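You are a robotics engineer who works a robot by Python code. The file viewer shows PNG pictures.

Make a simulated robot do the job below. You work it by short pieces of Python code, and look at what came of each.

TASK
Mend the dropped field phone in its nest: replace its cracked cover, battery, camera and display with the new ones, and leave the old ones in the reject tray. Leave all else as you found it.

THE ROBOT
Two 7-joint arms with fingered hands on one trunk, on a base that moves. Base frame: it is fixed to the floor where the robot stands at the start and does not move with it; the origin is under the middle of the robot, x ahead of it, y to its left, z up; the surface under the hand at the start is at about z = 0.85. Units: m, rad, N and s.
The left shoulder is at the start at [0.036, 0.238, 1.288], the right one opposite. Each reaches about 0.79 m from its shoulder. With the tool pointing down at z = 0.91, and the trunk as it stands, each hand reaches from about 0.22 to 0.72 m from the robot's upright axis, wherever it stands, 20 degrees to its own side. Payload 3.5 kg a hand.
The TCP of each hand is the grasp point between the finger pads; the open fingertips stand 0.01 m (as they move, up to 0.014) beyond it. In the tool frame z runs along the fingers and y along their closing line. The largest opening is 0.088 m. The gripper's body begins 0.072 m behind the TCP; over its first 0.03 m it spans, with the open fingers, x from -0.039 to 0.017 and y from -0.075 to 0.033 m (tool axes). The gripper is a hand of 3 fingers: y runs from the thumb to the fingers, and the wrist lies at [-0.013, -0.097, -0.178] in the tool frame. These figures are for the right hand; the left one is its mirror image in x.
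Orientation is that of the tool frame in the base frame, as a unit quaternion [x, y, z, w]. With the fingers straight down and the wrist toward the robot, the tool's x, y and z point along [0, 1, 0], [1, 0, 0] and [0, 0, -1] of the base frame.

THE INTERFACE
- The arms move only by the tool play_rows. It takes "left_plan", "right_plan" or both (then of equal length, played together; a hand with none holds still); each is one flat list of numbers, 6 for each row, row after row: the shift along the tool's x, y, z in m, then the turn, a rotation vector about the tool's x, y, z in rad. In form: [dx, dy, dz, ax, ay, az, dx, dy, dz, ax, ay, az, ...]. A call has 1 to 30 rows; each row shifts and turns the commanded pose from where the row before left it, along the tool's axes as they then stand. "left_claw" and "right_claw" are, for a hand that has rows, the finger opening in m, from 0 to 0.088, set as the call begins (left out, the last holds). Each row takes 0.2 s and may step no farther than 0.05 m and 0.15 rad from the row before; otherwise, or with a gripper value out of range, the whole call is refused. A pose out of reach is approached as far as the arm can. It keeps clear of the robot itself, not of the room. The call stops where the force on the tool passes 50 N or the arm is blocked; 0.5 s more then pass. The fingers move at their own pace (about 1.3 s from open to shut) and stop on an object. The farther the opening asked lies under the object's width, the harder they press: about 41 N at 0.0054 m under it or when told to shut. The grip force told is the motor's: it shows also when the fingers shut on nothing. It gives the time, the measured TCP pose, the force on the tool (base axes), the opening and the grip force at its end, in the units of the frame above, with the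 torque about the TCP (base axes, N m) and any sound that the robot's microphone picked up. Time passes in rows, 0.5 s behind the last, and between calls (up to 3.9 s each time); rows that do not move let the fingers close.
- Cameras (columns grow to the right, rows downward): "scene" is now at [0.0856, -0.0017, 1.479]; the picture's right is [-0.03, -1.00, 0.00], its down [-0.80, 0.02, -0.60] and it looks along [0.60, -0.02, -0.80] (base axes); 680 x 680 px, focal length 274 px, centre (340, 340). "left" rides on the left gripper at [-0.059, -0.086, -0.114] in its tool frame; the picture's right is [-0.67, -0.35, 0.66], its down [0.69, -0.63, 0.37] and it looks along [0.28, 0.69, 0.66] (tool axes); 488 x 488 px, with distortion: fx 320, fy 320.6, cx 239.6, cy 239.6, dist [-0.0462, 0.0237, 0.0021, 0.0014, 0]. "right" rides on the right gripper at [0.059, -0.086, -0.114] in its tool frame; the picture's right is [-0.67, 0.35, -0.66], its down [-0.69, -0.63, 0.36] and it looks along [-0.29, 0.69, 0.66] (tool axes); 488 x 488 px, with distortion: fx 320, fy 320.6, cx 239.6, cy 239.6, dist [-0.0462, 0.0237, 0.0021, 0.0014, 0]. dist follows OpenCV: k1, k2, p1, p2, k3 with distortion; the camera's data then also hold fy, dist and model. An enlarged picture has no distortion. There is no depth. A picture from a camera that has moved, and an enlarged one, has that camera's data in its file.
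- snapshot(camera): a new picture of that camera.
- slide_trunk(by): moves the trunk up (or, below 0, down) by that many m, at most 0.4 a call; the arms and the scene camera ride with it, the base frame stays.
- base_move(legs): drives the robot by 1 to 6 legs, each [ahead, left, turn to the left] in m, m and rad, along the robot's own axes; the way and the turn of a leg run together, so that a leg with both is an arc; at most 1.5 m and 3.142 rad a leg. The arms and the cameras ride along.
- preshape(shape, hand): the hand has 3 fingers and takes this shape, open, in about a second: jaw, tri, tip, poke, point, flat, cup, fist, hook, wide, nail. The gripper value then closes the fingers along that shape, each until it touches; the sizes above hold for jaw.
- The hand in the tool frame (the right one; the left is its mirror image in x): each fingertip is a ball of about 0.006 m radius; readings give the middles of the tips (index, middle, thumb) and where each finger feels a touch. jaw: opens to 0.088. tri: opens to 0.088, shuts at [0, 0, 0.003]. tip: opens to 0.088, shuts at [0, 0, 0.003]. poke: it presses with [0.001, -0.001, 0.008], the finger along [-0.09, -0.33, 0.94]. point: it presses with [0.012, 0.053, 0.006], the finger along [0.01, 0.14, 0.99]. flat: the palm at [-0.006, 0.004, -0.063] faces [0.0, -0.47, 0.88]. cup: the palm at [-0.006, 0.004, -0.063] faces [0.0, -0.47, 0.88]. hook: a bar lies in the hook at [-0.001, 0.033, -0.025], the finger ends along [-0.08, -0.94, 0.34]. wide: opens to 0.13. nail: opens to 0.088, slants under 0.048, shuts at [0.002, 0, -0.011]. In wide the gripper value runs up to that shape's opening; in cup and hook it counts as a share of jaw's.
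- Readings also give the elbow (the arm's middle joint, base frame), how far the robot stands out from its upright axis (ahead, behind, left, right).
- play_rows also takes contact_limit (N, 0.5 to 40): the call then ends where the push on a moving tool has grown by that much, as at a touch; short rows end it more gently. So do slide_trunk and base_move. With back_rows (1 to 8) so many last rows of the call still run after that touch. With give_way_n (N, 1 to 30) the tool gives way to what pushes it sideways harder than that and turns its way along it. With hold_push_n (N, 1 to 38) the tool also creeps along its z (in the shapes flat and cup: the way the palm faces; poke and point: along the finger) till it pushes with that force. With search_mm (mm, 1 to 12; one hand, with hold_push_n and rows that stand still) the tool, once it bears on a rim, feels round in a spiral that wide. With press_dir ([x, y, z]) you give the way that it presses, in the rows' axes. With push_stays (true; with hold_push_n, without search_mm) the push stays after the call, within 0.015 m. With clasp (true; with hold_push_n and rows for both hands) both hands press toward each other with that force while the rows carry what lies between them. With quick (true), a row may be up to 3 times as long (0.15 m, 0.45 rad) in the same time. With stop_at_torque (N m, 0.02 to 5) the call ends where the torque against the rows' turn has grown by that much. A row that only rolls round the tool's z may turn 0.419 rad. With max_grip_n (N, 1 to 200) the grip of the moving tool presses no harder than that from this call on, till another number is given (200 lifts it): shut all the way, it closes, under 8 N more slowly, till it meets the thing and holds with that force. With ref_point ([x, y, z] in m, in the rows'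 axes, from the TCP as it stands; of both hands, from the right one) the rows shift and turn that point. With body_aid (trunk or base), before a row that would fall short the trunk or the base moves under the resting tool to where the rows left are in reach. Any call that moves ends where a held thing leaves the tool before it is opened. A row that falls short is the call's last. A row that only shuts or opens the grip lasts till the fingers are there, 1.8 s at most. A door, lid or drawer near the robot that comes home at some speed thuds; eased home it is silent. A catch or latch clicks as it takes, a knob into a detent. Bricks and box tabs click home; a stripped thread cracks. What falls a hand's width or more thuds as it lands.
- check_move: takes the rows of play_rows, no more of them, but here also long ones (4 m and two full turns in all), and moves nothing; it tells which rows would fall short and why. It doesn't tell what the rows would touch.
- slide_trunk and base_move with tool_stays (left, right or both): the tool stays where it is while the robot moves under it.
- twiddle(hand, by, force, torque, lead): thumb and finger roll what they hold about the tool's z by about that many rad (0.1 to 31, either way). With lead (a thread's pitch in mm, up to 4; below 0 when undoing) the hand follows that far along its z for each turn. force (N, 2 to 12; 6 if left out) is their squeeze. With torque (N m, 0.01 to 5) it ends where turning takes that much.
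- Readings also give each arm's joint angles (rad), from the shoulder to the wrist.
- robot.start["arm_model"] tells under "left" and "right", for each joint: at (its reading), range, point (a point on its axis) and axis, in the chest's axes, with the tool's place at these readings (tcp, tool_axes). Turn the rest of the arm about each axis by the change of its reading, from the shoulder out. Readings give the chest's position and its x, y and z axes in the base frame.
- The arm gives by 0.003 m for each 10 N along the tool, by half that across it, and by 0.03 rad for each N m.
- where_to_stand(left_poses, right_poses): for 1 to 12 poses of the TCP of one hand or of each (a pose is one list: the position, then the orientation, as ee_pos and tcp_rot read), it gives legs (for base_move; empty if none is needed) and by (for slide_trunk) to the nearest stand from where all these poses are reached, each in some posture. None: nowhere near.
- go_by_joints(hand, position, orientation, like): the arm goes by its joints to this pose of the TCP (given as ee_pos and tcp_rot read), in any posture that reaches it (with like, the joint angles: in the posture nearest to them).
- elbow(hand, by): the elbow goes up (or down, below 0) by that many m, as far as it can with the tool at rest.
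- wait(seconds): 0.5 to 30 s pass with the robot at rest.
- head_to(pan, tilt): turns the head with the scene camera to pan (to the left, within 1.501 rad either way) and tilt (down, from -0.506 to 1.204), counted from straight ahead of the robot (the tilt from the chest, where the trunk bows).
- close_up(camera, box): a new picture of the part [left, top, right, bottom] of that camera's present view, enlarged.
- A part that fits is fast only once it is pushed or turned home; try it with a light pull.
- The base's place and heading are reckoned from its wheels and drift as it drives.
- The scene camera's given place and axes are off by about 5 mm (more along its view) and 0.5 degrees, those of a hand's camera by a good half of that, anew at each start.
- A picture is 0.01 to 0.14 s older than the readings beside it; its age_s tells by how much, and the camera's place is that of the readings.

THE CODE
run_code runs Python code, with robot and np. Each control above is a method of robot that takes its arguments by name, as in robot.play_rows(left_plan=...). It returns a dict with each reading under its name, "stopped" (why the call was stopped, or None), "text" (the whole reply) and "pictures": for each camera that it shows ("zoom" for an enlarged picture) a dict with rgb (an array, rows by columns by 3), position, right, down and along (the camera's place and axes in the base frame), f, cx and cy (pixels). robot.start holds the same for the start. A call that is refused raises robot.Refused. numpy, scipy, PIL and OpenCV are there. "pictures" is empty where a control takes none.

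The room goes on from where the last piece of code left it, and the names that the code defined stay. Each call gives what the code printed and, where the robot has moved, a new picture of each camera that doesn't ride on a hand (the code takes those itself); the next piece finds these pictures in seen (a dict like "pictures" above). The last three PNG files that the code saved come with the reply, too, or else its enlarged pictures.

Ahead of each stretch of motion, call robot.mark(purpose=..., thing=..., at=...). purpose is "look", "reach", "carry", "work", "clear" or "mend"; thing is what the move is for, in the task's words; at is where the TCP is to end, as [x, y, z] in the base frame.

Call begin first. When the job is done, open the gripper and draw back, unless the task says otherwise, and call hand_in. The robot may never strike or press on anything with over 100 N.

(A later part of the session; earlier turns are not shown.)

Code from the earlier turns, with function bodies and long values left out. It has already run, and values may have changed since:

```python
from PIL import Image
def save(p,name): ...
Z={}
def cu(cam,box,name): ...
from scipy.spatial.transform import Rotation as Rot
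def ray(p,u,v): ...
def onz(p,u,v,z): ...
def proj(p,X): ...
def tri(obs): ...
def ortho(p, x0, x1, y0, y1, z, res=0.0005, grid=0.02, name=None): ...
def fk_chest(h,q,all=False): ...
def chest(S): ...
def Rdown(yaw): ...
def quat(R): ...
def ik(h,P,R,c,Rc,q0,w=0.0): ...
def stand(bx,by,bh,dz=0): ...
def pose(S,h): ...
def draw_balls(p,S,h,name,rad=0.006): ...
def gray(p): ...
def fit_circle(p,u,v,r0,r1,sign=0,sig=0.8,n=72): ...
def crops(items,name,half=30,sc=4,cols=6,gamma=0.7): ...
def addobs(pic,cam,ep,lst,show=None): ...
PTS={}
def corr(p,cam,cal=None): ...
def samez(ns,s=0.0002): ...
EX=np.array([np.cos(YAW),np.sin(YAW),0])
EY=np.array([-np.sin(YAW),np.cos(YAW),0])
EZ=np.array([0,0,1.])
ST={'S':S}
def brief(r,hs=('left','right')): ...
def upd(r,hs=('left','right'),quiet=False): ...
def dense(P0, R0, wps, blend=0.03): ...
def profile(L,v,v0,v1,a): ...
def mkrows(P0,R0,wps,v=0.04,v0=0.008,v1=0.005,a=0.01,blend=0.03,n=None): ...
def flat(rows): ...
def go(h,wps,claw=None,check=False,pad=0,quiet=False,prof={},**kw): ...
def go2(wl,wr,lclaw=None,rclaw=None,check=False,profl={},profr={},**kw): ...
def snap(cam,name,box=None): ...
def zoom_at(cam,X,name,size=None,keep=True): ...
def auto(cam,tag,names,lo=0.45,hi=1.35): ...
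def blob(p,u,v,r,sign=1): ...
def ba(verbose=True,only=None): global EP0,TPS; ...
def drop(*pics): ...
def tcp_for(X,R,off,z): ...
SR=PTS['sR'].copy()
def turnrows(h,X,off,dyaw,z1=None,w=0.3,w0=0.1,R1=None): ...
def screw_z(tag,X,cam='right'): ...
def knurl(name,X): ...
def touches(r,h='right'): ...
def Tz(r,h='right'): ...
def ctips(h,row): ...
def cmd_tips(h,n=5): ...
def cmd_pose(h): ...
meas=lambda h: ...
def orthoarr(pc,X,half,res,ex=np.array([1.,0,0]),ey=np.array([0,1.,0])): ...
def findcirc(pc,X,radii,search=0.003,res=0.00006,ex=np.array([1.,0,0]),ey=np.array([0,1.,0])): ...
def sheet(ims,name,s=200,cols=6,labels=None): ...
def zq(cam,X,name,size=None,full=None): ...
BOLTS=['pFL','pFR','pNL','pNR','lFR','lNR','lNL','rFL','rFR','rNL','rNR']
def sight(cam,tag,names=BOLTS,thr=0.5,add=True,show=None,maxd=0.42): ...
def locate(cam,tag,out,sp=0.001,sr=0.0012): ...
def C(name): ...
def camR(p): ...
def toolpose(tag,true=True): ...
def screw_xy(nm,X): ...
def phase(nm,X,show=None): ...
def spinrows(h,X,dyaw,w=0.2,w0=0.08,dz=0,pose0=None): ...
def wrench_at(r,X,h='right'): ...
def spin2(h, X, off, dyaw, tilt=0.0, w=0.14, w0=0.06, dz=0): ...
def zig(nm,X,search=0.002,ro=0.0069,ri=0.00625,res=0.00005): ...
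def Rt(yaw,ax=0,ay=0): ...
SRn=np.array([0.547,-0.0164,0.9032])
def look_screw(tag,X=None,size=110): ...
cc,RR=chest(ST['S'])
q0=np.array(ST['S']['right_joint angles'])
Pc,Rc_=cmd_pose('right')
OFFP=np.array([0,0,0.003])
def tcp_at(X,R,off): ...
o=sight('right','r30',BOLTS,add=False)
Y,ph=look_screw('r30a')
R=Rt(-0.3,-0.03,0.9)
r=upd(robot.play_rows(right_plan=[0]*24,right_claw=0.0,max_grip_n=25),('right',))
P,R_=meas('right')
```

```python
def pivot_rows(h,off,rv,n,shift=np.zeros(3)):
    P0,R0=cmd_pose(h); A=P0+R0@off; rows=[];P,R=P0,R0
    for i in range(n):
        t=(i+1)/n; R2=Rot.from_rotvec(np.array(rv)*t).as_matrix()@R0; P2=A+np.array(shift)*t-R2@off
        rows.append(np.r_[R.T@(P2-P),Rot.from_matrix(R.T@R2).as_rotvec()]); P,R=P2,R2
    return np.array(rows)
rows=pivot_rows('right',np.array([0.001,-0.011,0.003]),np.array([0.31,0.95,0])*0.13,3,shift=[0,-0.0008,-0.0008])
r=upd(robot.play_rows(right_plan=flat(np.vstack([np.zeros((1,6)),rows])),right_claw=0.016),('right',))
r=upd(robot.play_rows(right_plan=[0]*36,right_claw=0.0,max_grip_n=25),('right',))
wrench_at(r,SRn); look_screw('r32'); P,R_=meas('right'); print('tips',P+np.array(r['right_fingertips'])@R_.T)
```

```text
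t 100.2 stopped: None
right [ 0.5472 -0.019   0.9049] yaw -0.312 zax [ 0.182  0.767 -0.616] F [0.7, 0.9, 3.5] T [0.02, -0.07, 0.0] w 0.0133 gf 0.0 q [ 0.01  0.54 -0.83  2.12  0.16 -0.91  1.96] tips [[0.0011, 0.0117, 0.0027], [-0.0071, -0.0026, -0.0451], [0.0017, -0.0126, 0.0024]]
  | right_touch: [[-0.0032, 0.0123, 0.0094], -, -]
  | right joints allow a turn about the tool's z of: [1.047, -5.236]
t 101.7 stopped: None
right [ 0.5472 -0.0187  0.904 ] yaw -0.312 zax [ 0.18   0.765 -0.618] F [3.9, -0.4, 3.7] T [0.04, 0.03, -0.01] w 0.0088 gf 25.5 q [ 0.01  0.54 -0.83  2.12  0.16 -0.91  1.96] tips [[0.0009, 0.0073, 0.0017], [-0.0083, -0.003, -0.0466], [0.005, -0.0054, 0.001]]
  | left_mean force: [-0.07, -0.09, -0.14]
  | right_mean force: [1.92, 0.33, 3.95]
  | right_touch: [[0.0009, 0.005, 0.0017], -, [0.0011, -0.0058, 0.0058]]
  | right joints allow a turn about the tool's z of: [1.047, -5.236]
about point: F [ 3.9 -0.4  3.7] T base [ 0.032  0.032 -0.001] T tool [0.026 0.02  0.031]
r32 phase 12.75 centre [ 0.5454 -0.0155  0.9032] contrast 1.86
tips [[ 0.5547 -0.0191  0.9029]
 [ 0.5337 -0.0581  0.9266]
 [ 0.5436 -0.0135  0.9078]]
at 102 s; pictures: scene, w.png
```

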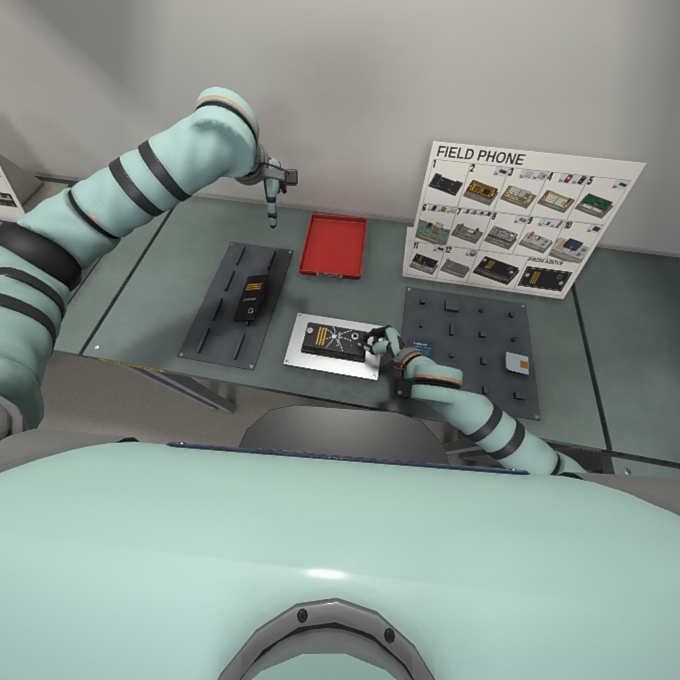

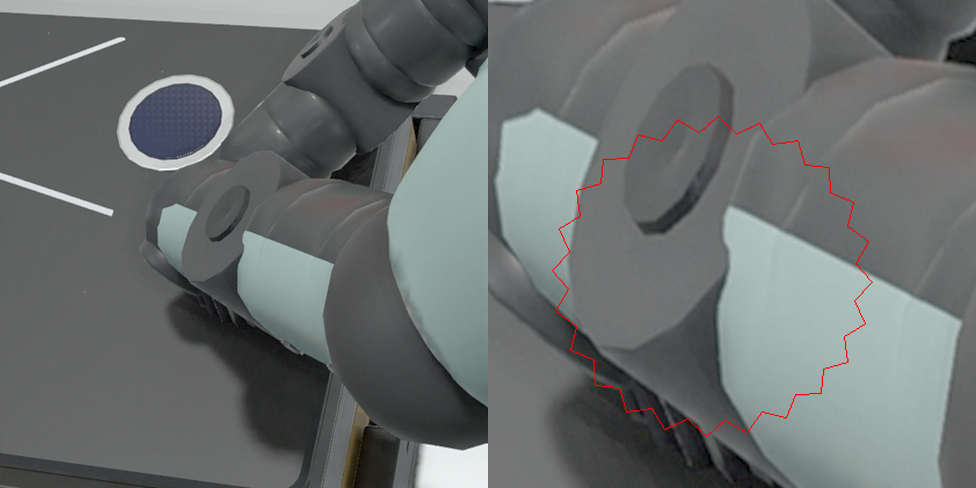

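```python
robot.mark(purpose='mend',thing='right thumb screw of the cracked cover',at=[0.51,-0.02,0.93])
Pc,Rc_=cmd_pose('right')
def Rlean(yaw,g,roll=0.0):
    # lean by g about tool y, then roll about the finger (tool z)
    return Rdown(yaw)@Rot.from_rotvec([0,g,0]).as_matrix()@Rot.from_rotvec([0,0,roll]).as_matrix()
def Rfinger(d,f,dorsal):
    # tool rotation that lays the tool vector f along d, with tool y as near as can be to dorsal
    d=np.array(d)/np.linalg.norm(d); f=np.array(f)/np.linalg.norm(f)
    b=np.array(dorsal)-np.dot(dorsal,d)*d; b/=np.linalg.norm(b); y=np.array([0,1.,0])-f[1]*f; y/=np.linalg.norm(y)
    return np.stack([d,b,np.cross(d,b)],1)@np.stack([f,y,np.cross(f,y)],1).T
FP=np.array([0.01,0.14,0.99]); beta=0.70
D=EY*np.sin(beta)-EZ*np.cos(beta); up=EY*np.cos(beta)+EZ*np.sin(beta)
RP=Rfinger(D,FP,EX*np.cos(0.35)+up*np.sin(0.35)); TIPP=np.array([0.012,0.052,0.0])
K=SRn+0.006*EX-0.002*EY+[0,0,0.0055]
goal=K-D*0.012+[0,0,0.012]-RP@TIPP
for nm,t in [('body',[-0.039,-0.075,-0.072]),('body2',[-0.039,-0.075,-0.102]),('thumb',[-0.024,-0.044,-0.02]),('wrist',[-0.013,-0.097,-0.178])]: print(nm,K-RP@TIPP+RP@t)
q,ep,er,mg=ik('right',goal,RP,cc,RR,np.array(ST['S']['right_joint angles'])); print(goal,q,ep,mg,cc+RR@fk_chest('right',q,True)[2][3])
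```

```text
body [ 0.442  -0.1267  0.9213]
body2 [ 0.4428 -0.1449  0.9451]
thumb [ 0.4674 -0.0776  0.8924]
wrist [ 0.4178 -0.1752  1.0185]
[ 0.5032 -0.0462  0.9169] [ 0.2668  0.9041 -1.0627  2.2388  0.2897 -0.7244  1.6283] 2.1387143165842658e-06 0.2744512785345936 [ 0.2901 -0.4367  1.0839]
at 102 s; pictures: scene
```

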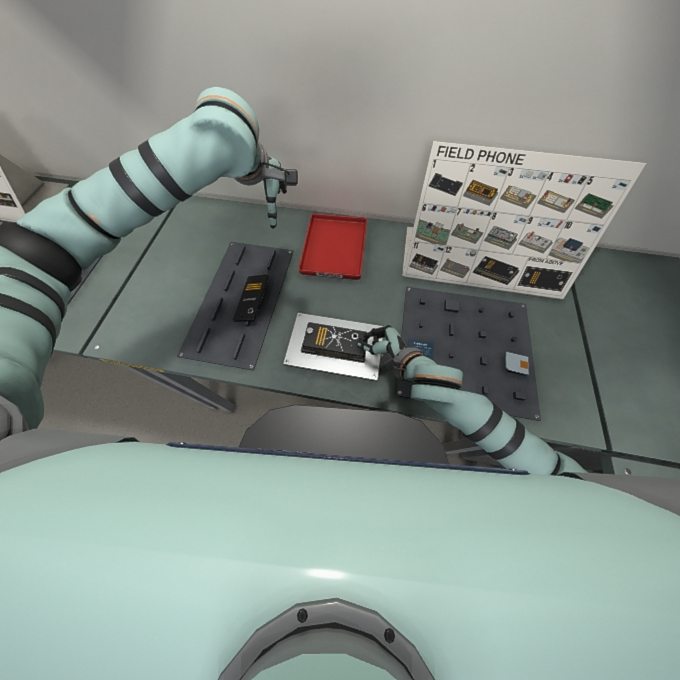

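```python
upd(robot.play_rows(right_plan=[0]*6,right_claw=0.022),('right',),True)
Pc,Rc_=cmd_pose('right')
r=go('right',[(Pc+[0,0,0.02],Rc_),(goal,RP)],prof=dict(v=0.02,v0=0.006,v1=0.005,a=0.008,blend=0.01),quiet=True,max_grip_n=200)
r=upd(robot.preshape(shape='point',hand='right'),('right',))
o=sight('right','r33',BOLTS+['crack','lensO'],add=False); locate('right','r33',o)
Y,ph=look_screw('r33a',size=130); P,R=toolpose('r33'); print(Y,'tip',P+R@np.array(r['right_fingertips'][0]),'cmd tip',cmd_pose('right')[0]+RP@np.array(r['right_fingertips'][0]))
Image.fromarray(Z['r33']['rgb']).save('r33.png')
```

```text
t 108.9 stopped: None
right [ 0.5027 -0.0467  0.9158] yaw 0.197 zax [-0.03   0.607 -0.794] F [0.4, -0.3, 0.4] T [0.01, 0.01, -0.01] w 0.0002 gf 0.1 q [ 0.24  0.91 -1.04  2.25  0.3  -0.72  1.6 ] tips [[0.0126, 0.0545, 0.0003], [-0.0082, -0.006, -0.0433], [0.0169, 0.0285, -0.0237]]
r33 used ['pNL', 'pNR', 'crack', 'lensO'] cam shift mm [ 1.09 -0.95 -0.48] rot [-0.1  0.8 -0.9] res 1.2
r33a phase 5.25 centre [ 0.5466 -0.0164  0.9032] contrast 5.08
[ 0.5466 -0.0164  0.9032] tip [ 0.5536 -0.0268  0.9297] cmd tip [ 0.5538 -0.0259  0.9305]
at 109 s; pictures: scene, w.png, r33.png
```

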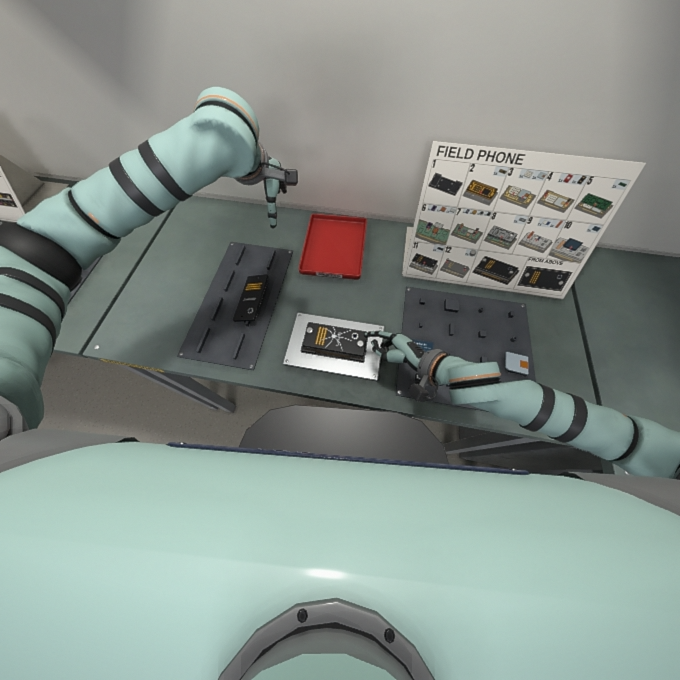

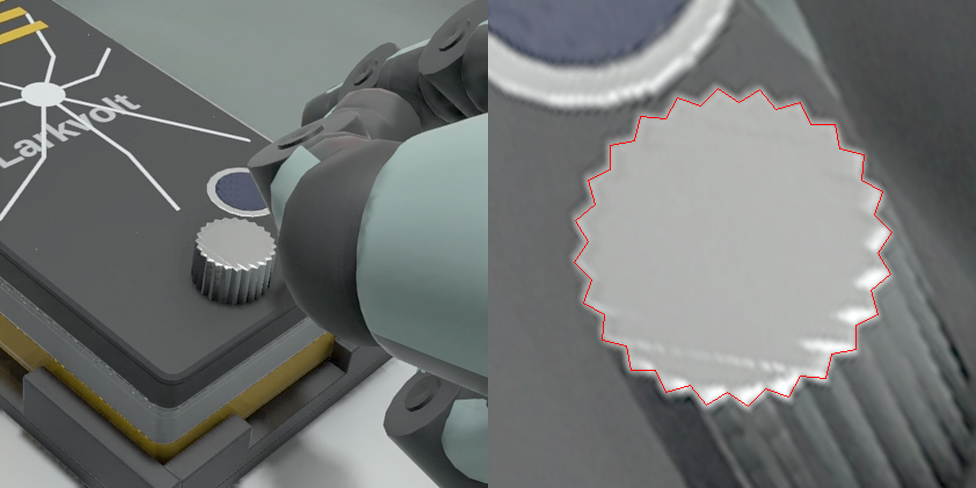

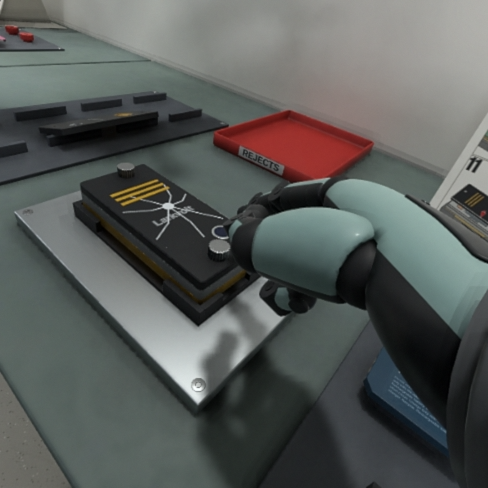

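```python
TIPP=np.array([0.0123,0.054,0.0002]); K=np.array([0.5466,-0.0164,0.9032])+0.0056*EX-0.002*EY+[0,0,0.0055]
robot.mark(purpose='work',thing='right thumb screw of the cracked cover',at=(K-RP@TIPP).tolist())
r=go('right',[(K+[0,0,0.006]-RP@TIPP,RP),(K+[0,0,-0.002]-RP@TIPP,RP)],contact_limit=4,prof=dict(v=0.004,v0=0.004,v1=0.001,a=0.001,blend=0.003))
P,R=meas('right'); print('tip-screw',P+R@np.array(r['right_fingertips'][0])-SRn)
r=upd(robot.play_rows(right_plan=[0]*30,hold_push_n=20),('right',))
def tipinfo(r,X,h='right'):
    P,R=pose(r,h); t=P+R@np.array(r[h+'_fingertips'][0])-X; F=np.array(r[h+'_wrist_force']); print('tip-screw (x\',y\',z)',np.array([t@EX,t@EY,t[2]]),'F',np.array([F@EX,F@EY,F[2]]))
tipinfo(r,SRn); wrench_at(r,SRn); look_screw('r34')
```

```text
t 110.7 stopped: None
right [ 0.5006 -0.0398  0.894 ] yaw 0.197 zax [-0.029  0.609 -0.793] F [0.6, -0.3, 2.9] T [0.07, -0.11, -0.01] w 0.0002 gf 0.1 q [ 0.21  0.85 -1.05  2.18  0.24 -0.67  1.57] tips [[0.0131, 0.0533, 0.0001], [-0.0086, -0.0065, -0.0476], [0.0151, 0.0255, -0.0231]]
  | right_touch: [[0.0098, 0.0524, 0.003], -, -]
  | right joints allow a turn about the tool's z of: [1.571, -4.887]
tip-screw [ 0.0026 -0.0029  0.0046]
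t 112.0 stopped: None
right [ 0.502  -0.0348  0.8898] yaw 0.188 zax [-0.006  0.618 -0.786] F [-3.3, -7.2, 15.0] T [0.4, -0.76, -0.3] w 0.0002 gf 0.1 q [ 0.19  0.82 -1.04  2.15  0.2  -0.65  1.56] tips [[0.0131, 0.0553, -0.0009], [-0.0086, -0.0065, -0.0476], [0.0151, 0.0255, -0.0231]]
  | left_mean force: [0.11, -0.04, -0.15]
  | right_mean force: [-2.23, -4.63, 9.67]
  | right_touch: [[0.0112, 0.0536, 0.0011], -, -]
  | right joints allow a turn about the tool's z of: [1.571, -4.887]
tip-screw (x',y',z) [0.0055 0.0022 0.0029] F [-2.0649 -7.6463 15.    ]
about point: F [-3.3 -7.2 15. ] T base [ 0.028 -0.041 -0.037] T tool [-0.06   0.014  0.003]
r34 phase 5.25 centre [ 0.5473 -0.015   0.9032] contrast 2.64
at 112 s; pictures: scene, w.png
```

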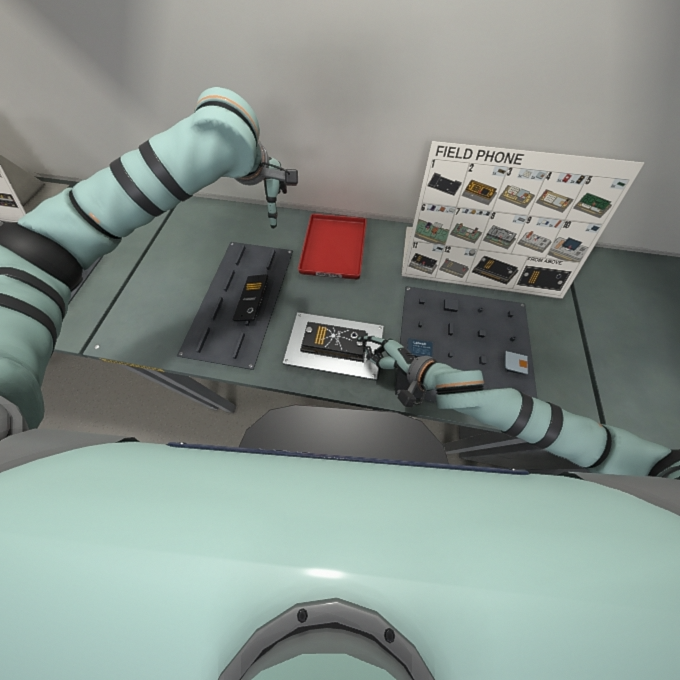

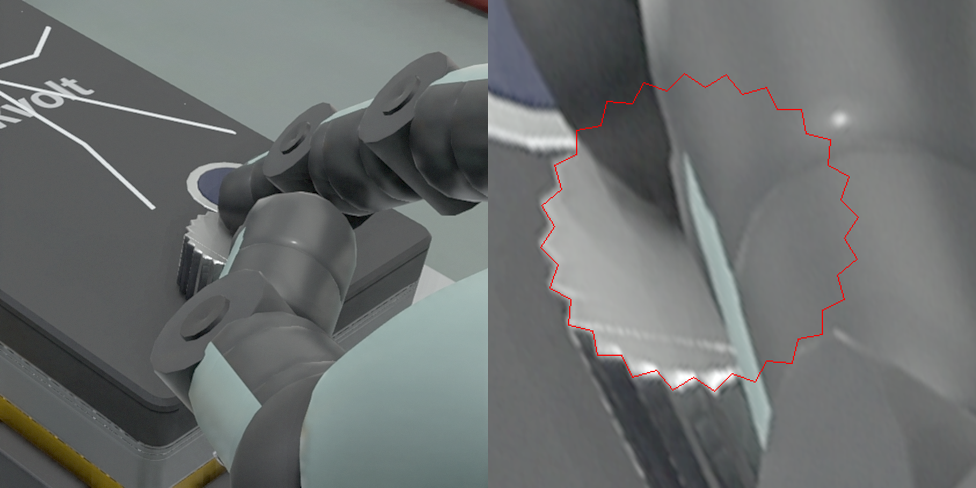

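```python
r=upd(robot.wait(seconds=1.0),('right',)); tipinfo(r,SRn); wrench_at(r,SRn); print(cmd_pose('right')[0]+RP@TIPP-SRn)
zq('scene',SR,'s35',size=40); look_screw('r35'); sheet([(255*(Z[n]['rgb']/255.)**0.6).astype(np.uint8) for n in ['r35','s35']],'w.png',s=488)
```

```text
t 113.0 stopped: None
right [ 0.5022 -0.0344  0.8903] yaw 0.188 zax [-0.005  0.62  -0.785] F [-2.9, -6.9, 15.8] T [0.38, -0.84, -0.29] w 0.0002 gf 0.2 q [ 0.19  0.82 -1.04  2.15  0.2  -0.65  1.56] tips [[0.0117, 0.0539, 0.0003], [-0.0086, -0.0065, -0.0476], [0.0151, 0.0255, -0.0231]]
  | left_mean force: [0.08, -0.06, -0.28]
  | right_mean force: [-2.92, -6.64, 14.72]
  | right_touch: [[0.0099, 0.0539, 0.0016], -, -]
tip-screw (x',y',z) [0.0047 0.0019 0.0015] F [-1.72   -7.2843 15.8   ]
about point: F [-2.9 -6.9 15.8] T base [ 0.007 -0.095 -0.033] T tool [-0.094 -0.016 -0.033]
[ 0.0059  0.0042 -0.0057]
r35 phase 6.0 centre [ 0.5471 -0.0159  0.9032] contrast 2.43
at 113 s; pictures: scene, w.png
```

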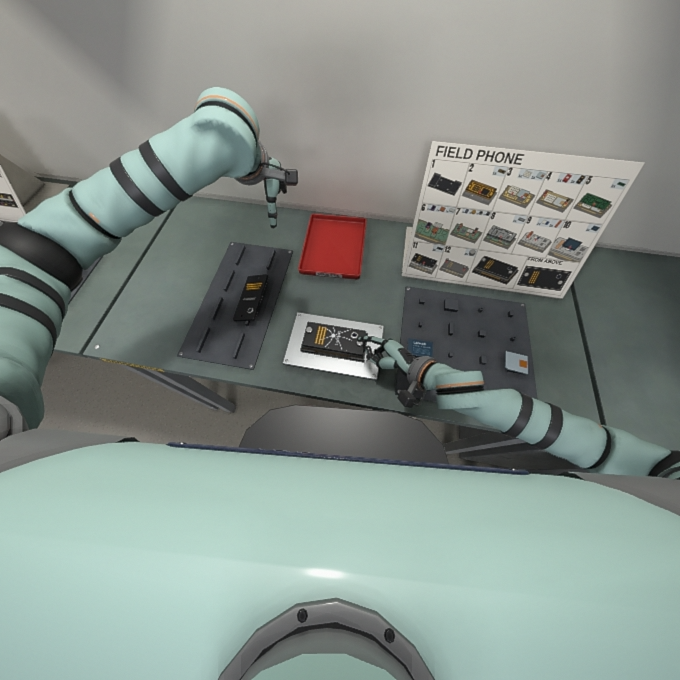

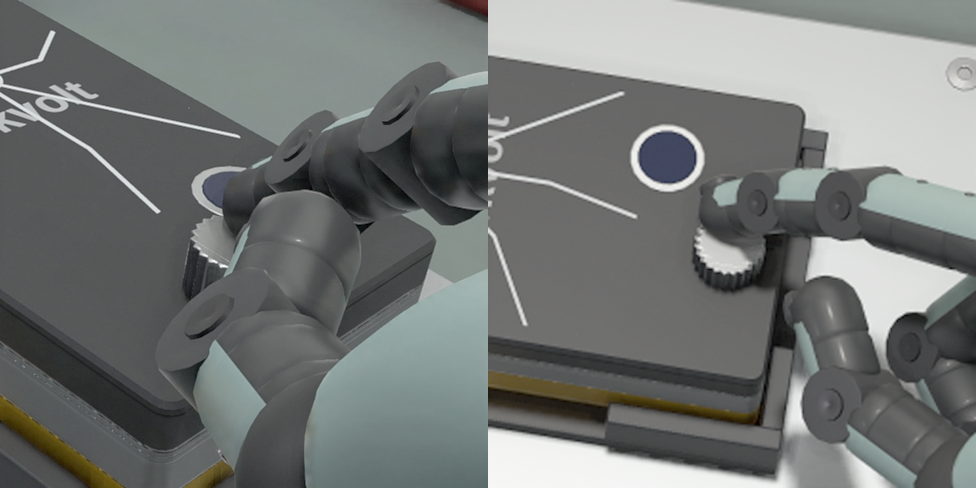

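```python
def wrow(h,d,n=1):
    R=cmd_pose(h)[1]; return list(np.r_[R.T@np.array(d)/n,0,0,0])*n
r=upd(robot.play_rows(right_plan=flat(wrow('right',-0.008*EZ+0.002*EY,4)+wrow('right',0.005*EY,3)+[0]*6)),('right',)); tipinfo(r,SRn); wrench_at(r,SRn)
zq('scene',SR,'s36',size=40); look_screw('r36'); sheet([(255*(Z[n]['rgb']/255.)**0.6).astype(np.uint8) for n in ['r36','s36']],'w.png',s=488)
```

```text
t 115.1 stopped: None
right [ 0.5074 -0.0279  0.8844] yaw 0.186 zax [ 0.001  0.618 -0.786] F [3.2, -6.0, 16.8] T [0.36, -0.91, -0.38] w 0.0002 gf 0.1 q [ 0.19  0.79 -1.04  2.12  0.18 -0.64  1.55] tips [[0.0092, 0.0558, -0.0012], [-0.0086, -0.0065, -0.0476], [0.0151, 0.0255, -0.0231]]
  | right_touch: [[0.0078, 0.059, 0.0009], -, -]
  | right joints allow a turn about the tool's z of: [1.396, -4.887]
tip-screw (x',y',z) [ 0.0115  0.007  -0.0042] F [ 4.1474 -5.3888 16.8   ]
about point: F [ 3.2 -6.  16.8] T base [ 0.054 -0.305 -0.106] T tool [-0.309 -0.019 -0.105]
r36 phase 5.25 centre [ 0.5477 -0.0144  0.9032] contrast 1.96
at 115 s; pictures: scene, w.png
```

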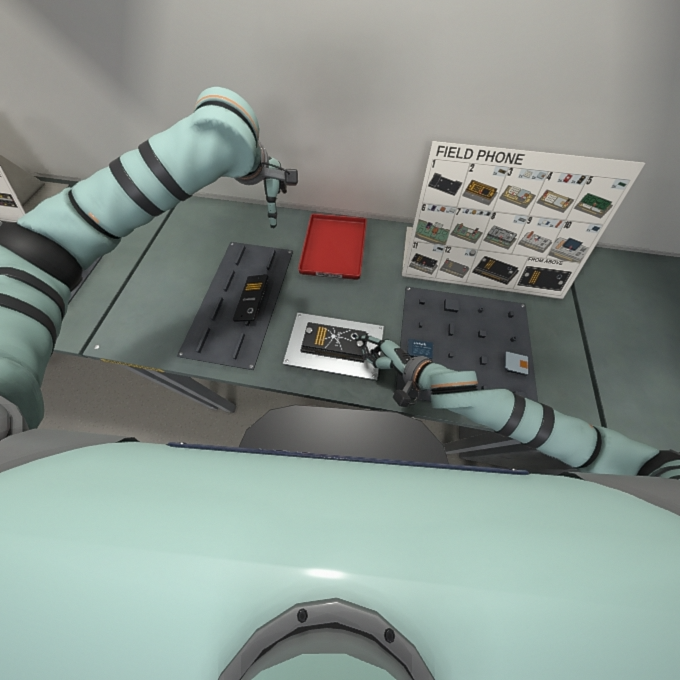

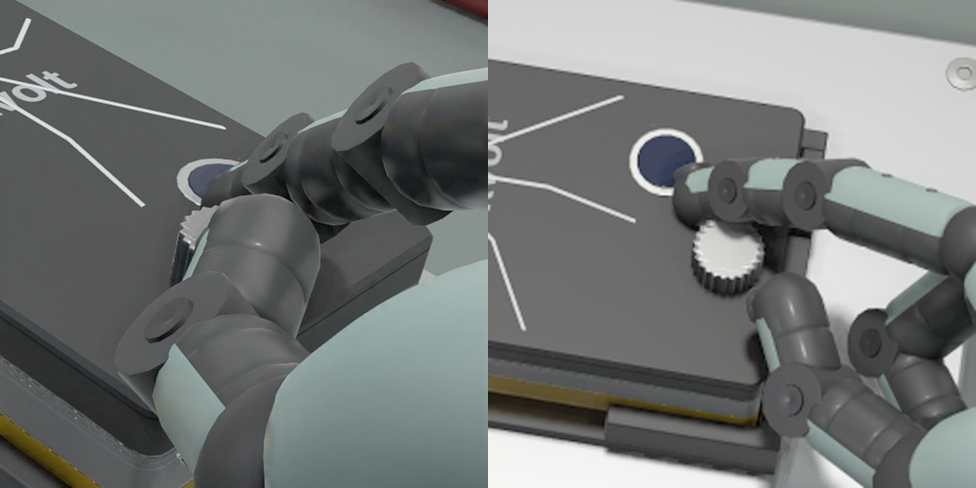

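```python
q=np.array(ST['S']['right_joint angles'])
for g in [1.25,1.35]:
    for yaw in [0.4,0.7,1.0,1.3,1.6]:
        R=Rt(yaw,0,g); P=np.array([SR[0],SR[1],0.9015])-R@OFFP; q,ep,er,mg=ik('right',P,R,cc,RR,q); pts=fk_chest('right',q,True)[2]
        print(g,yaw,q.round(2),'%.3f mg %.2f'%(ep,mg),'elbow',(cc+RR@pts[3]).round(2),'wrist',(cc+RR@pts[5]).round(3),'body',(P+R@[-0.039,-0.075,-0.1]).round(3),(P+R@[-0.039,0.033,-0.072]).round(3))
snap('scene','s37',[330,290,470,430])
```

```text
1.25 0.4 [ 0.07  0.35 -0.42  1.6   1.94 -1.1   0.2 ] 0.000 mg 0.75 elbow [ 0.26 -0.31  0.99] wrist [ 0.526 -0.216  0.947] body [ 0.521 -0.147  0.897] [ 0.61  -0.08   0.888]
1.25 0.7 [ 0.28  0.36 -0.48  1.37  2.18 -1.41  0.17] 0.000 mg 0.68 elbow [ 0.32 -0.31  1.01] wrist [ 0.586 -0.213  0.946] body [ 0.56  -0.149  0.897] [ 0.626 -0.059  0.888]
1.25 1.0 [ 0.5   0.31 -0.57  1.09  2.39 -1.74  0.15] 0.000 mg 0.47 elbow [ 0.38 -0.29  1.03] wrist [ 0.642 -0.193  0.946] body [ 0.599 -0.139  0.897] [ 0.635 -0.034  0.888]
1.25 1.3 [ 0.73  0.19 -0.65  0.72  2.58 -2.11  0.13] 0.000 mg 0.28 elbow [ 0.44 -0.24  1.07] wrist [ 0.69  -0.157  0.946] body [ 0.633 -0.118  0.897] [ 0.636 -0.007  0.888]
1.25 1.6 [ 1.   -0.01 -0.8   0.19  2.75 -2.42 -0.01] 0.003 mg 0.11 elbow [ 0.48 -0.16  1.12] wrist [ 0.717 -0.114  0.958] body [ 0.659 -0.088  0.897] [0.629 0.019 0.888]
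1.35 0.4 [ 0.02  0.1  -0.15  1.52  1.92 -1.44  0.26] 0.000 mg 0.50 elbow [ 0.25 -0.24  0.98] wrist [ 0.527 -0.219  0.929] body [ 0.52  -0.146  0.886] [ 0.609 -0.079  0.88 ]
1.35 0.7 [ 0.23  0.16 -0.23  1.28  2.14 -1.7   0.28] 0.000 mg 0.57 elbow [ 0.31 -0.26  0.99] wrist [ 0.588 -0.216  0.929] body [ 0.56  -0.148  0.886] [ 0.625 -0.058  0.88 ]
1.35 1.0 [ 0.47  0.16 -0.32  0.98  2.34 -2.    0.28] 0.000 mg 0.52 elbow [ 0.38 -0.25  1.02] wrist [ 0.645 -0.195  0.929] body [ 0.598 -0.138  0.886] [ 0.633 -0.033  0.88 ]
1.35 1.3 [ 0.76  0.06 -0.37  0.5   2.49 -2.35  0.24] 0.000 mg 0.37 elbow [ 0.45 -0.21  1.07] wrist [ 0.693 -0.158  0.929] body [ 0.632 -0.118  0.886] [ 0.634 -0.006  0.88 ]
1.35 1.6 [ 0.97 -0.01 -0.62  0.19  2.64 -2.46  0.08] 0.007 mg 0.16 elbow [ 0.48 -0.17  1.12] wrist [ 0.713 -0.12   0.951] body [ 0.658 -0.088  0.886] [0.627 0.019 0.88 ]
at 115 s; pictures: s37.png
```

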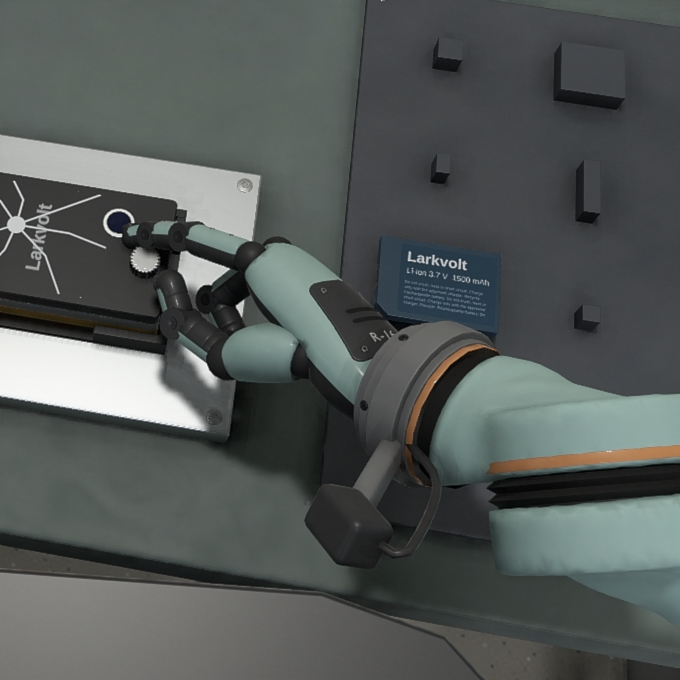

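```python
robot.mark(purpose='mend',thing='right thumb screw of the cracked cover',at=[SR[0],SR[1],0.925])
Pc,Rc_=cmd_pose('right'); R=Rt(1.1,-0.04); OFFP=np.array([0,0,0.003])
r=go('right',[(Pc+[0,0,0.035],Rc_),(tcp_at([SRn[0],SRn[1],0.922],R,OFFP),R)],prof=dict(v=0.04,v0=0.01,v1=0.008,a=0.012,blend=0.015),quiet=True)
upd(robot.preshape(shape='tip',hand='right'),('right',),True)
r=go('right',[(tcp_at([SRn[0],SRn[1],0.912],R,OFFP),R)],claw=0.021,prof=dict(v=0.0015,v0=0.0015,v1=0.0015))
o=sight('right','r38',BOLTS,add=False); locate('right','r38',o)
Y,ph=look_screw('r38a'); P,R=toolpose('r38'); print(Y,P+R@OFFP,cmd_pose('right')[0]+R@OFFP)
```

```text
t 123.1 stopped: None
right [ 0.5442 -0.0158  0.9148] yaw 1.098 zax [ 0.014  0.034 -0.999] F [0.0, -0.3, -0.2] T [0.0, -0.02, 0.03] w 0.0164 gf 0.1 q [ 1.06  0.81 -1.56  2.09  0.82 -0.8   0.87] tips [[0.0011, 0.0121, 0.0035], [-0.0072, -0.0035, -0.0392], [-0.0002, -0.0118, 0.0014]]
  | right joints allow a turn about the tool's z of: [1.92, -0.349]
r38 used ['pFR', 'pNL', 'pNR', 'lNR'] cam shift mm [ 0.01  0.4  -0.81] rot [-0.1 -0.5 -1.1] res 0.5
r38a phase 5.25 centre [ 0.5471 -0.0168  0.9032] contrast 2.84
[ 0.5471 -0.0168  0.9032] [ 0.5465 -0.0166  0.9121] [ 0.5466 -0.0166  0.9123]
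at 123 s; pictures: scene, w.png
```

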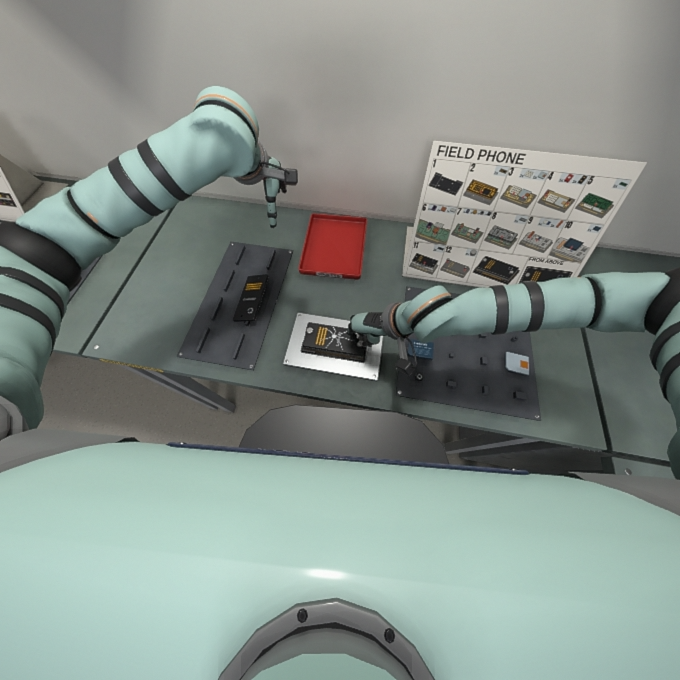

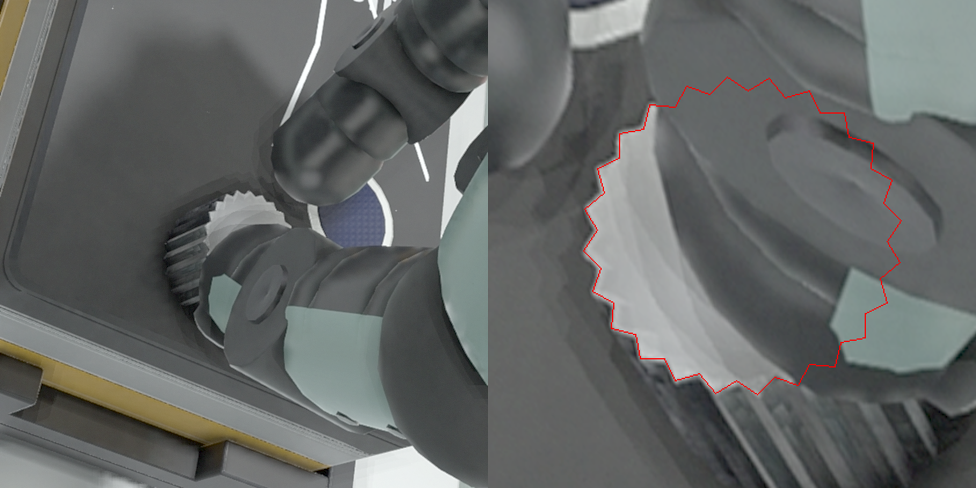

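```python
print(robot.check_move(right_plan=flat(spin2('right',None,OFFP,1.2)))['text'])
robot.mark(purpose='work',thing='right thumb screw of the cracked cover',at=[SR[0],SR[1],0.905])
R=Rt(1.1,-0.04)
r=go('right',[(tcp_at([0.5473,-0.0166,0.9015],R,OFFP),R)],claw=0.024,prof=dict(v=0.003,v0=0.001,v1=0.002,a=0.001))
r=upd(robot.play_rows(right_plan=[0]*12,hold_push_n=2),('right',),True)
r=upd(robot.play_rows(right_plan=[0]*24,right_claw=0.0,max_grip_n=14,hold_push_n=2),('right',))
def avgw(X,n=3,h='right'):
    Ts=[];Fs=[]
    for i in range(n):
        r=robot.wait(seconds=0.5); ST['S']=r; P,R=pose(r,h); F=np.array(r[h+'_mean force']) if h+'_mean force' in r else np.array(r[h+'_wrist_force'])
        Ts.append(np.array(r[h+'_ft_torque'])+np.cross(P-X,F)); Fs.append(F)
    print('Tz',np.array(Ts)[:,2].round(3),'mean %.3f'%np.mean(Ts,0)[2],'F tool',(R.T@np.mean(Fs,0)).round(1),'tips',r[h+'_fingertips'],'touch',r.get(h+'_touch'),'gf',r[h+'_gripper_force'])
wrench_at(r,SRn); look_screw('r39')
```

```text
every row is in reach
right fingertips at the last pose, as now bent (base frame): [[0.538, -0.008, 0.913], [0.555, -0.015, 0.954], [0.555, -0.026, 0.913]]
t 124.3 stopped: None
right [ 0.5471 -0.0169  0.9043] yaw 1.098 zax [ 0.014  0.034 -0.999] F [0.5, -0.6, -0.2] T [0.02, -0.01, 0.01] w 0.0226 gf 0.1 q [ 1.04  0.8  -1.57  2.06  0.8  -0.77  0.85] tips [[-0.0001, 0.0165, 0.003], [-0.0072, -0.0035, -0.0392], [0.0, -0.0188, 0.0024]]
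  | right joints allow a turn about the tool's z of: [1.92, -0.349]
t 126.8 stopped: None
right [ 0.5468 -0.0177  0.9047] yaw 1.096 zax [ 0.012  0.034 -0.999] F [0.9, -0.8, 1.0] T [0.04, -0.03, -0.09] w 0.0065 gf 14.2 q [ 1.04  0.8  -1.56  2.06  0.8  -0.77  0.85] tips [[0.0053, 0.0108, 0.0038], [-0.0074, -0.0033, -0.0453], [0.0012, -0.0093, 0.0022]]
  | left_mean force: [-0.07, -0.05, 0.04]
  | right_mean force: [0.17, 0.73, 2.38]
  | right_touch: [[0.0049, 0.0077, 0.0052], -, [0.0018, -0.006, 0.0034]]
  | right joints allow a turn about the tool's z of: [1.92, -0.349]
about point: F [ 0.9 -0.8  1. ] T base [ 0.04  -0.028 -0.089] T tool [-0.049 -0.01   0.088]
r39 phase 5.25 centre [ 0.5461 -0.0174  0.9032] contrast 2.32
at 127 s; pictures: scene, w.png
```

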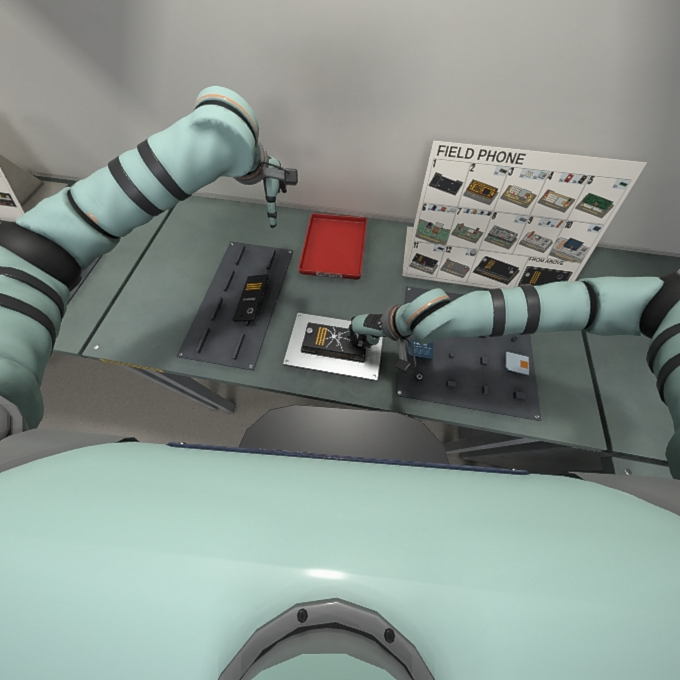

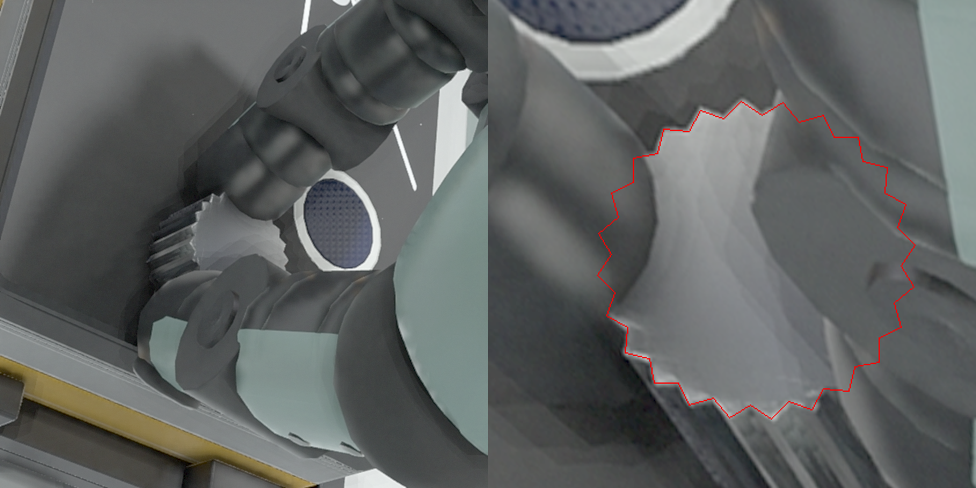

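```python
avgw(SRn,2)
r=upd(robot.play_rows(right_plan=flat(spin2('right',None,OFFP,0.3,w=0.1)),hold_push_n=2),('right',))
avgw(SRn,2); look_screw('r40')
```

```text
Tz [0.081 0.009] mean 0.045 F tool [ 1.6 -0.1 -0.3] tips [[0.0007, 0.011, 0.0037], [-0.0075, -0.0014, -0.0487], [0.0007, -0.0101, 0.0025]] touch [[-0.0008, 0.0086, 0.0036], None, [0.0002, -0.006, 0.0035]] gf 13.4
t 129.1 stopped: None
right [ 0.5458 -0.0163  0.9048] yaw 1.400 zax [ 0.005  0.04  -0.999] F [-0.4, 0.1, 2.4] T [0.04, -0.02, -0.01] w 0.0072 gf 7.5 q [ 1.29  0.78 -1.81  1.96  1.06 -0.42  0.39] tips [[0.001, 0.0108, 0.0032], [-0.0075, -0.0014, -0.0487], [0.003, -0.0093, 0.0026]]
  | right_touch: [[-0.0005, 0.0079, 0.0038], -, [0.0015, -0.0063, 0.0036]]
  | right joints allow a turn about the tool's z of: [2.269, -0.175]
Tz [-0.02  0.01] mean -0.005 F tool [ 0.9  0.  -1.3] tips [[0.0, 0.0112, 0.0039], [-0.0075, -0.0014, -0.0487], [0.0023, -0.01, 0.0034]] touch [[0.0004, 0.0082, 0.0034], None, [0.0014, -0.0058, 0.003]] gf 6.3
r40 phase 6.0 centre [ 0.548  -0.0151  0.9032] contrast 2.81
at 130 s; pictures: scene, w.png
```

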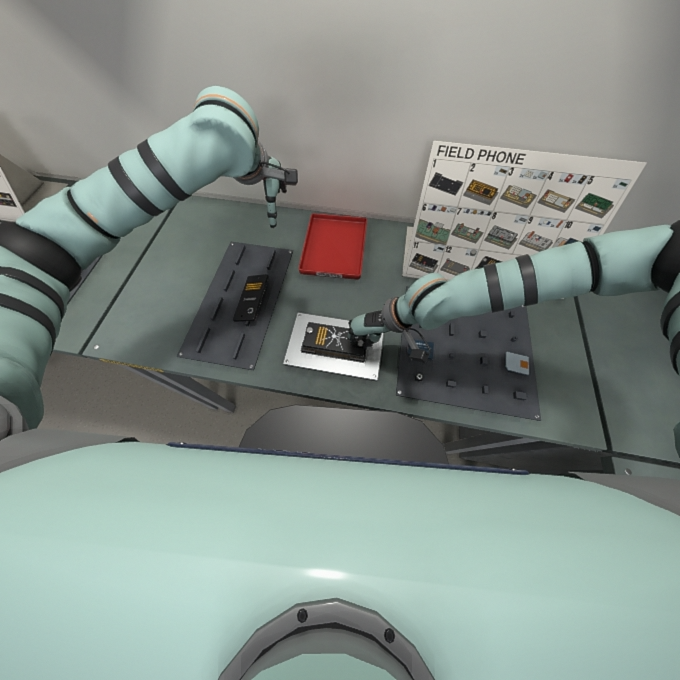

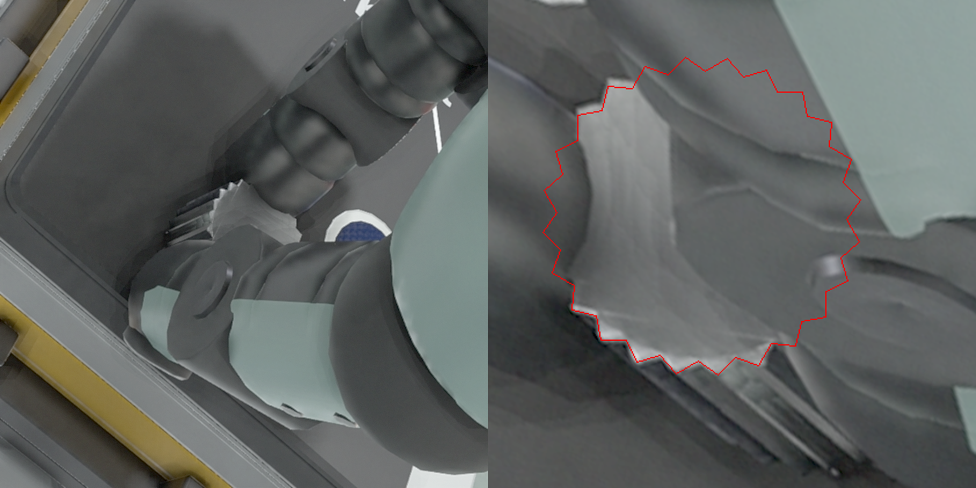

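```python
robot.mark(purpose='mend',thing='right thumb screw of the cracked cover',at=[SR[0],SR[1],0.925])
upd(robot.play_rows(right_plan=[0]*6,right_claw=0.026,max_grip_n=200),('right',),True)
Pc,Rc_=cmd_pose('right'); RH=Rt(0.95,0,1.3)
wps=[(Pc+[0,0,0.035],Rt(1.3,0,0.15)),(tcp_at([SRn[0],SRn[1],0.945],Rt(1.0,0,1.1),OFFP),Rt(1.0,0,1.1)),(tcp_at([SRn[0],SRn[1],0.925],RH,OFFP),RH)]
pr=dict(v=0.04,v0=0.01,v1=0.008,a=0.012,blend=0.02)
go('right',wps,check=True,prof=pr)
rows=mkrows(Pc,Rc_,wps,**pr)
q=np.array(ST['S']['right_joint angles']); P,R=Pc,Rc_
for w in rows:
    P=P+R@w[:3]; R=R@Rot.from_rotvec(w[3:]).as_matrix(); q,ep,er,mg=ik('right',P,R,cc,RR,q); pts=fk_chest('right',q,True)[2]; print(q.round(2),(cc+RR@pts[3]).round(2),(cc+RR@pts[5]).round(2))
```

```text
15 every row is in reach
right fingertips at the last pose, as now bent (base frame): [[0.557, 0.0, 0.925], [0.58, -0.044, 0.93], [0.536, -0.033, 0.925]]
[ 1.32  0.77 -1.84  1.94  1.12 -0.39  0.37] [ 0.5  -0.36  1.24] [ 0.54 -0.12  1.08]
[ 1.38  0.77 -1.87  1.95  1.23 -0.37  0.36] [ 0.51 -0.35  1.26] [ 0.55 -0.12  1.1 ]
[ 1.45  0.78 -1.89  1.94  1.46 -0.35  0.26] [ 0.51 -0.35  1.28] [ 0.56 -0.12  1.11]
[ 1.34  0.81 -1.76  1.89  1.81 -0.44 -0.01] [ 0.5  -0.36  1.26] [ 0.57 -0.13  1.11]
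[ 1.23  0.82 -1.65  1.83  2.03 -0.55 -0.15] [ 0.49 -0.37  1.23] [ 0.59 -0.14  1.1 ]
[ 1.16  0.81 -1.57  1.76  2.21 -0.64 -0.23] [ 0.48 -0.38  1.21] [ 0.6  -0.15  1.09]
[ 1.09  0.8  -1.5   1.7   2.35 -0.73 -0.27] [ 0.47 -0.38  1.2 ] [ 0.61 -0.16  1.08]
[ 1.04  0.79 -1.45  1.63  2.48 -0.81 -0.3 ] [ 0.47 -0.38  1.18] [ 0.62 -0.16  1.06]
[ 0.99  0.77 -1.42  1.57  2.6  -0.89 -0.3 ] [ 0.46 -0.38  1.17] [ 0.63 -0.17  1.05]
[ 0.95  0.75 -1.39  1.5   2.71 -0.96 -0.29] [ 0.46 -0.37  1.16] [ 0.63 -0.18  1.04]
[ 0.91  0.72 -1.36  1.44  2.81 -1.03 -0.28] [ 0.45 -0.37  1.15] [ 0.63 -0.19  1.02]
[ 0.85  0.68 -1.3   1.36  2.86 -1.12 -0.25] [ 0.45 -0.36  1.13] [ 0.64 -0.19  1.  ]
[ 0.78  0.63 -1.22  1.29  2.86 -1.22 -0.2 ] [ 0.43 -0.36  1.11] [ 0.64 -0.2   0.98]
[ 0.74  0.6  -1.17  1.24  2.86 -1.27 -0.17] [ 0.43 -0.35  1.1 ] [ 0.64 -0.2   0.97]
[ 0.72  0.58 -1.14  1.22  2.86 -1.3  -0.16] [ 0.43 -0.35  1.09] [ 0.64 -0.2   0.96]
at 132 s; pictures: scene
```

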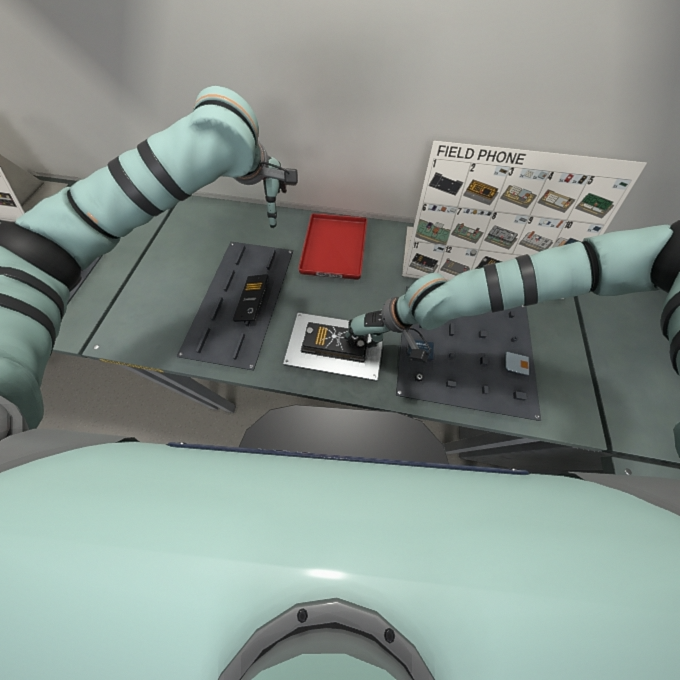

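```python
r=go('right',wps,prof=pr)
print(r['right_elbow'])
o=sight('right','r41',BOLTS+['crack','lensO'],add=False); locate('right','r41',o)
Y,ph=look_screw('r41a'); P,R=toolpose('r41'); print(Y,P+R@OFFP,cmd_pose('right')[0]+R@OFFP)
snap('scene','s41',[320,270,480,430]); Image.fromarray(Z['r41']['rgb']).save('r41.png')
```

```text
t 135.0 stopped: None
right [ 0.5487 -0.0192  0.9262] yaw 0.948 zax [-0.783  0.561 -0.268] F [-0.4, -0.1, -0.6] T [0.02, -0.01, 0.0] w 0.0253 gf 0.0 q [ 0.67  0.58 -1.06  1.25  2.78 -1.32 -0.1 ] tips [[-0.0003, 0.0187, 0.004], [-0.0075, -0.0031, -0.0395], [0.0004, -0.0205, 0.0015]]
  | right joints allow a turn about the tool's z of: [2.269, -0.698]
[0.4176, -0.3462, 1.082]
r41 used ['pNL', 'pNR', 'lNR'] cam shift mm [-0.14  0.2  -1.14] rot [-0.7  0.5  0. ] res 0.5
r41a phase 10.5 centre [ 0.5486 -0.0171  0.9032] contrast 1.46
[ 0.5486 -0.0171  0.9032] [ 0.5477 -0.0174  0.9239] [ 0.5467 -0.0164  0.9252]
at 135 s; pictures: scene, w.png, s41.png, r41.png
```

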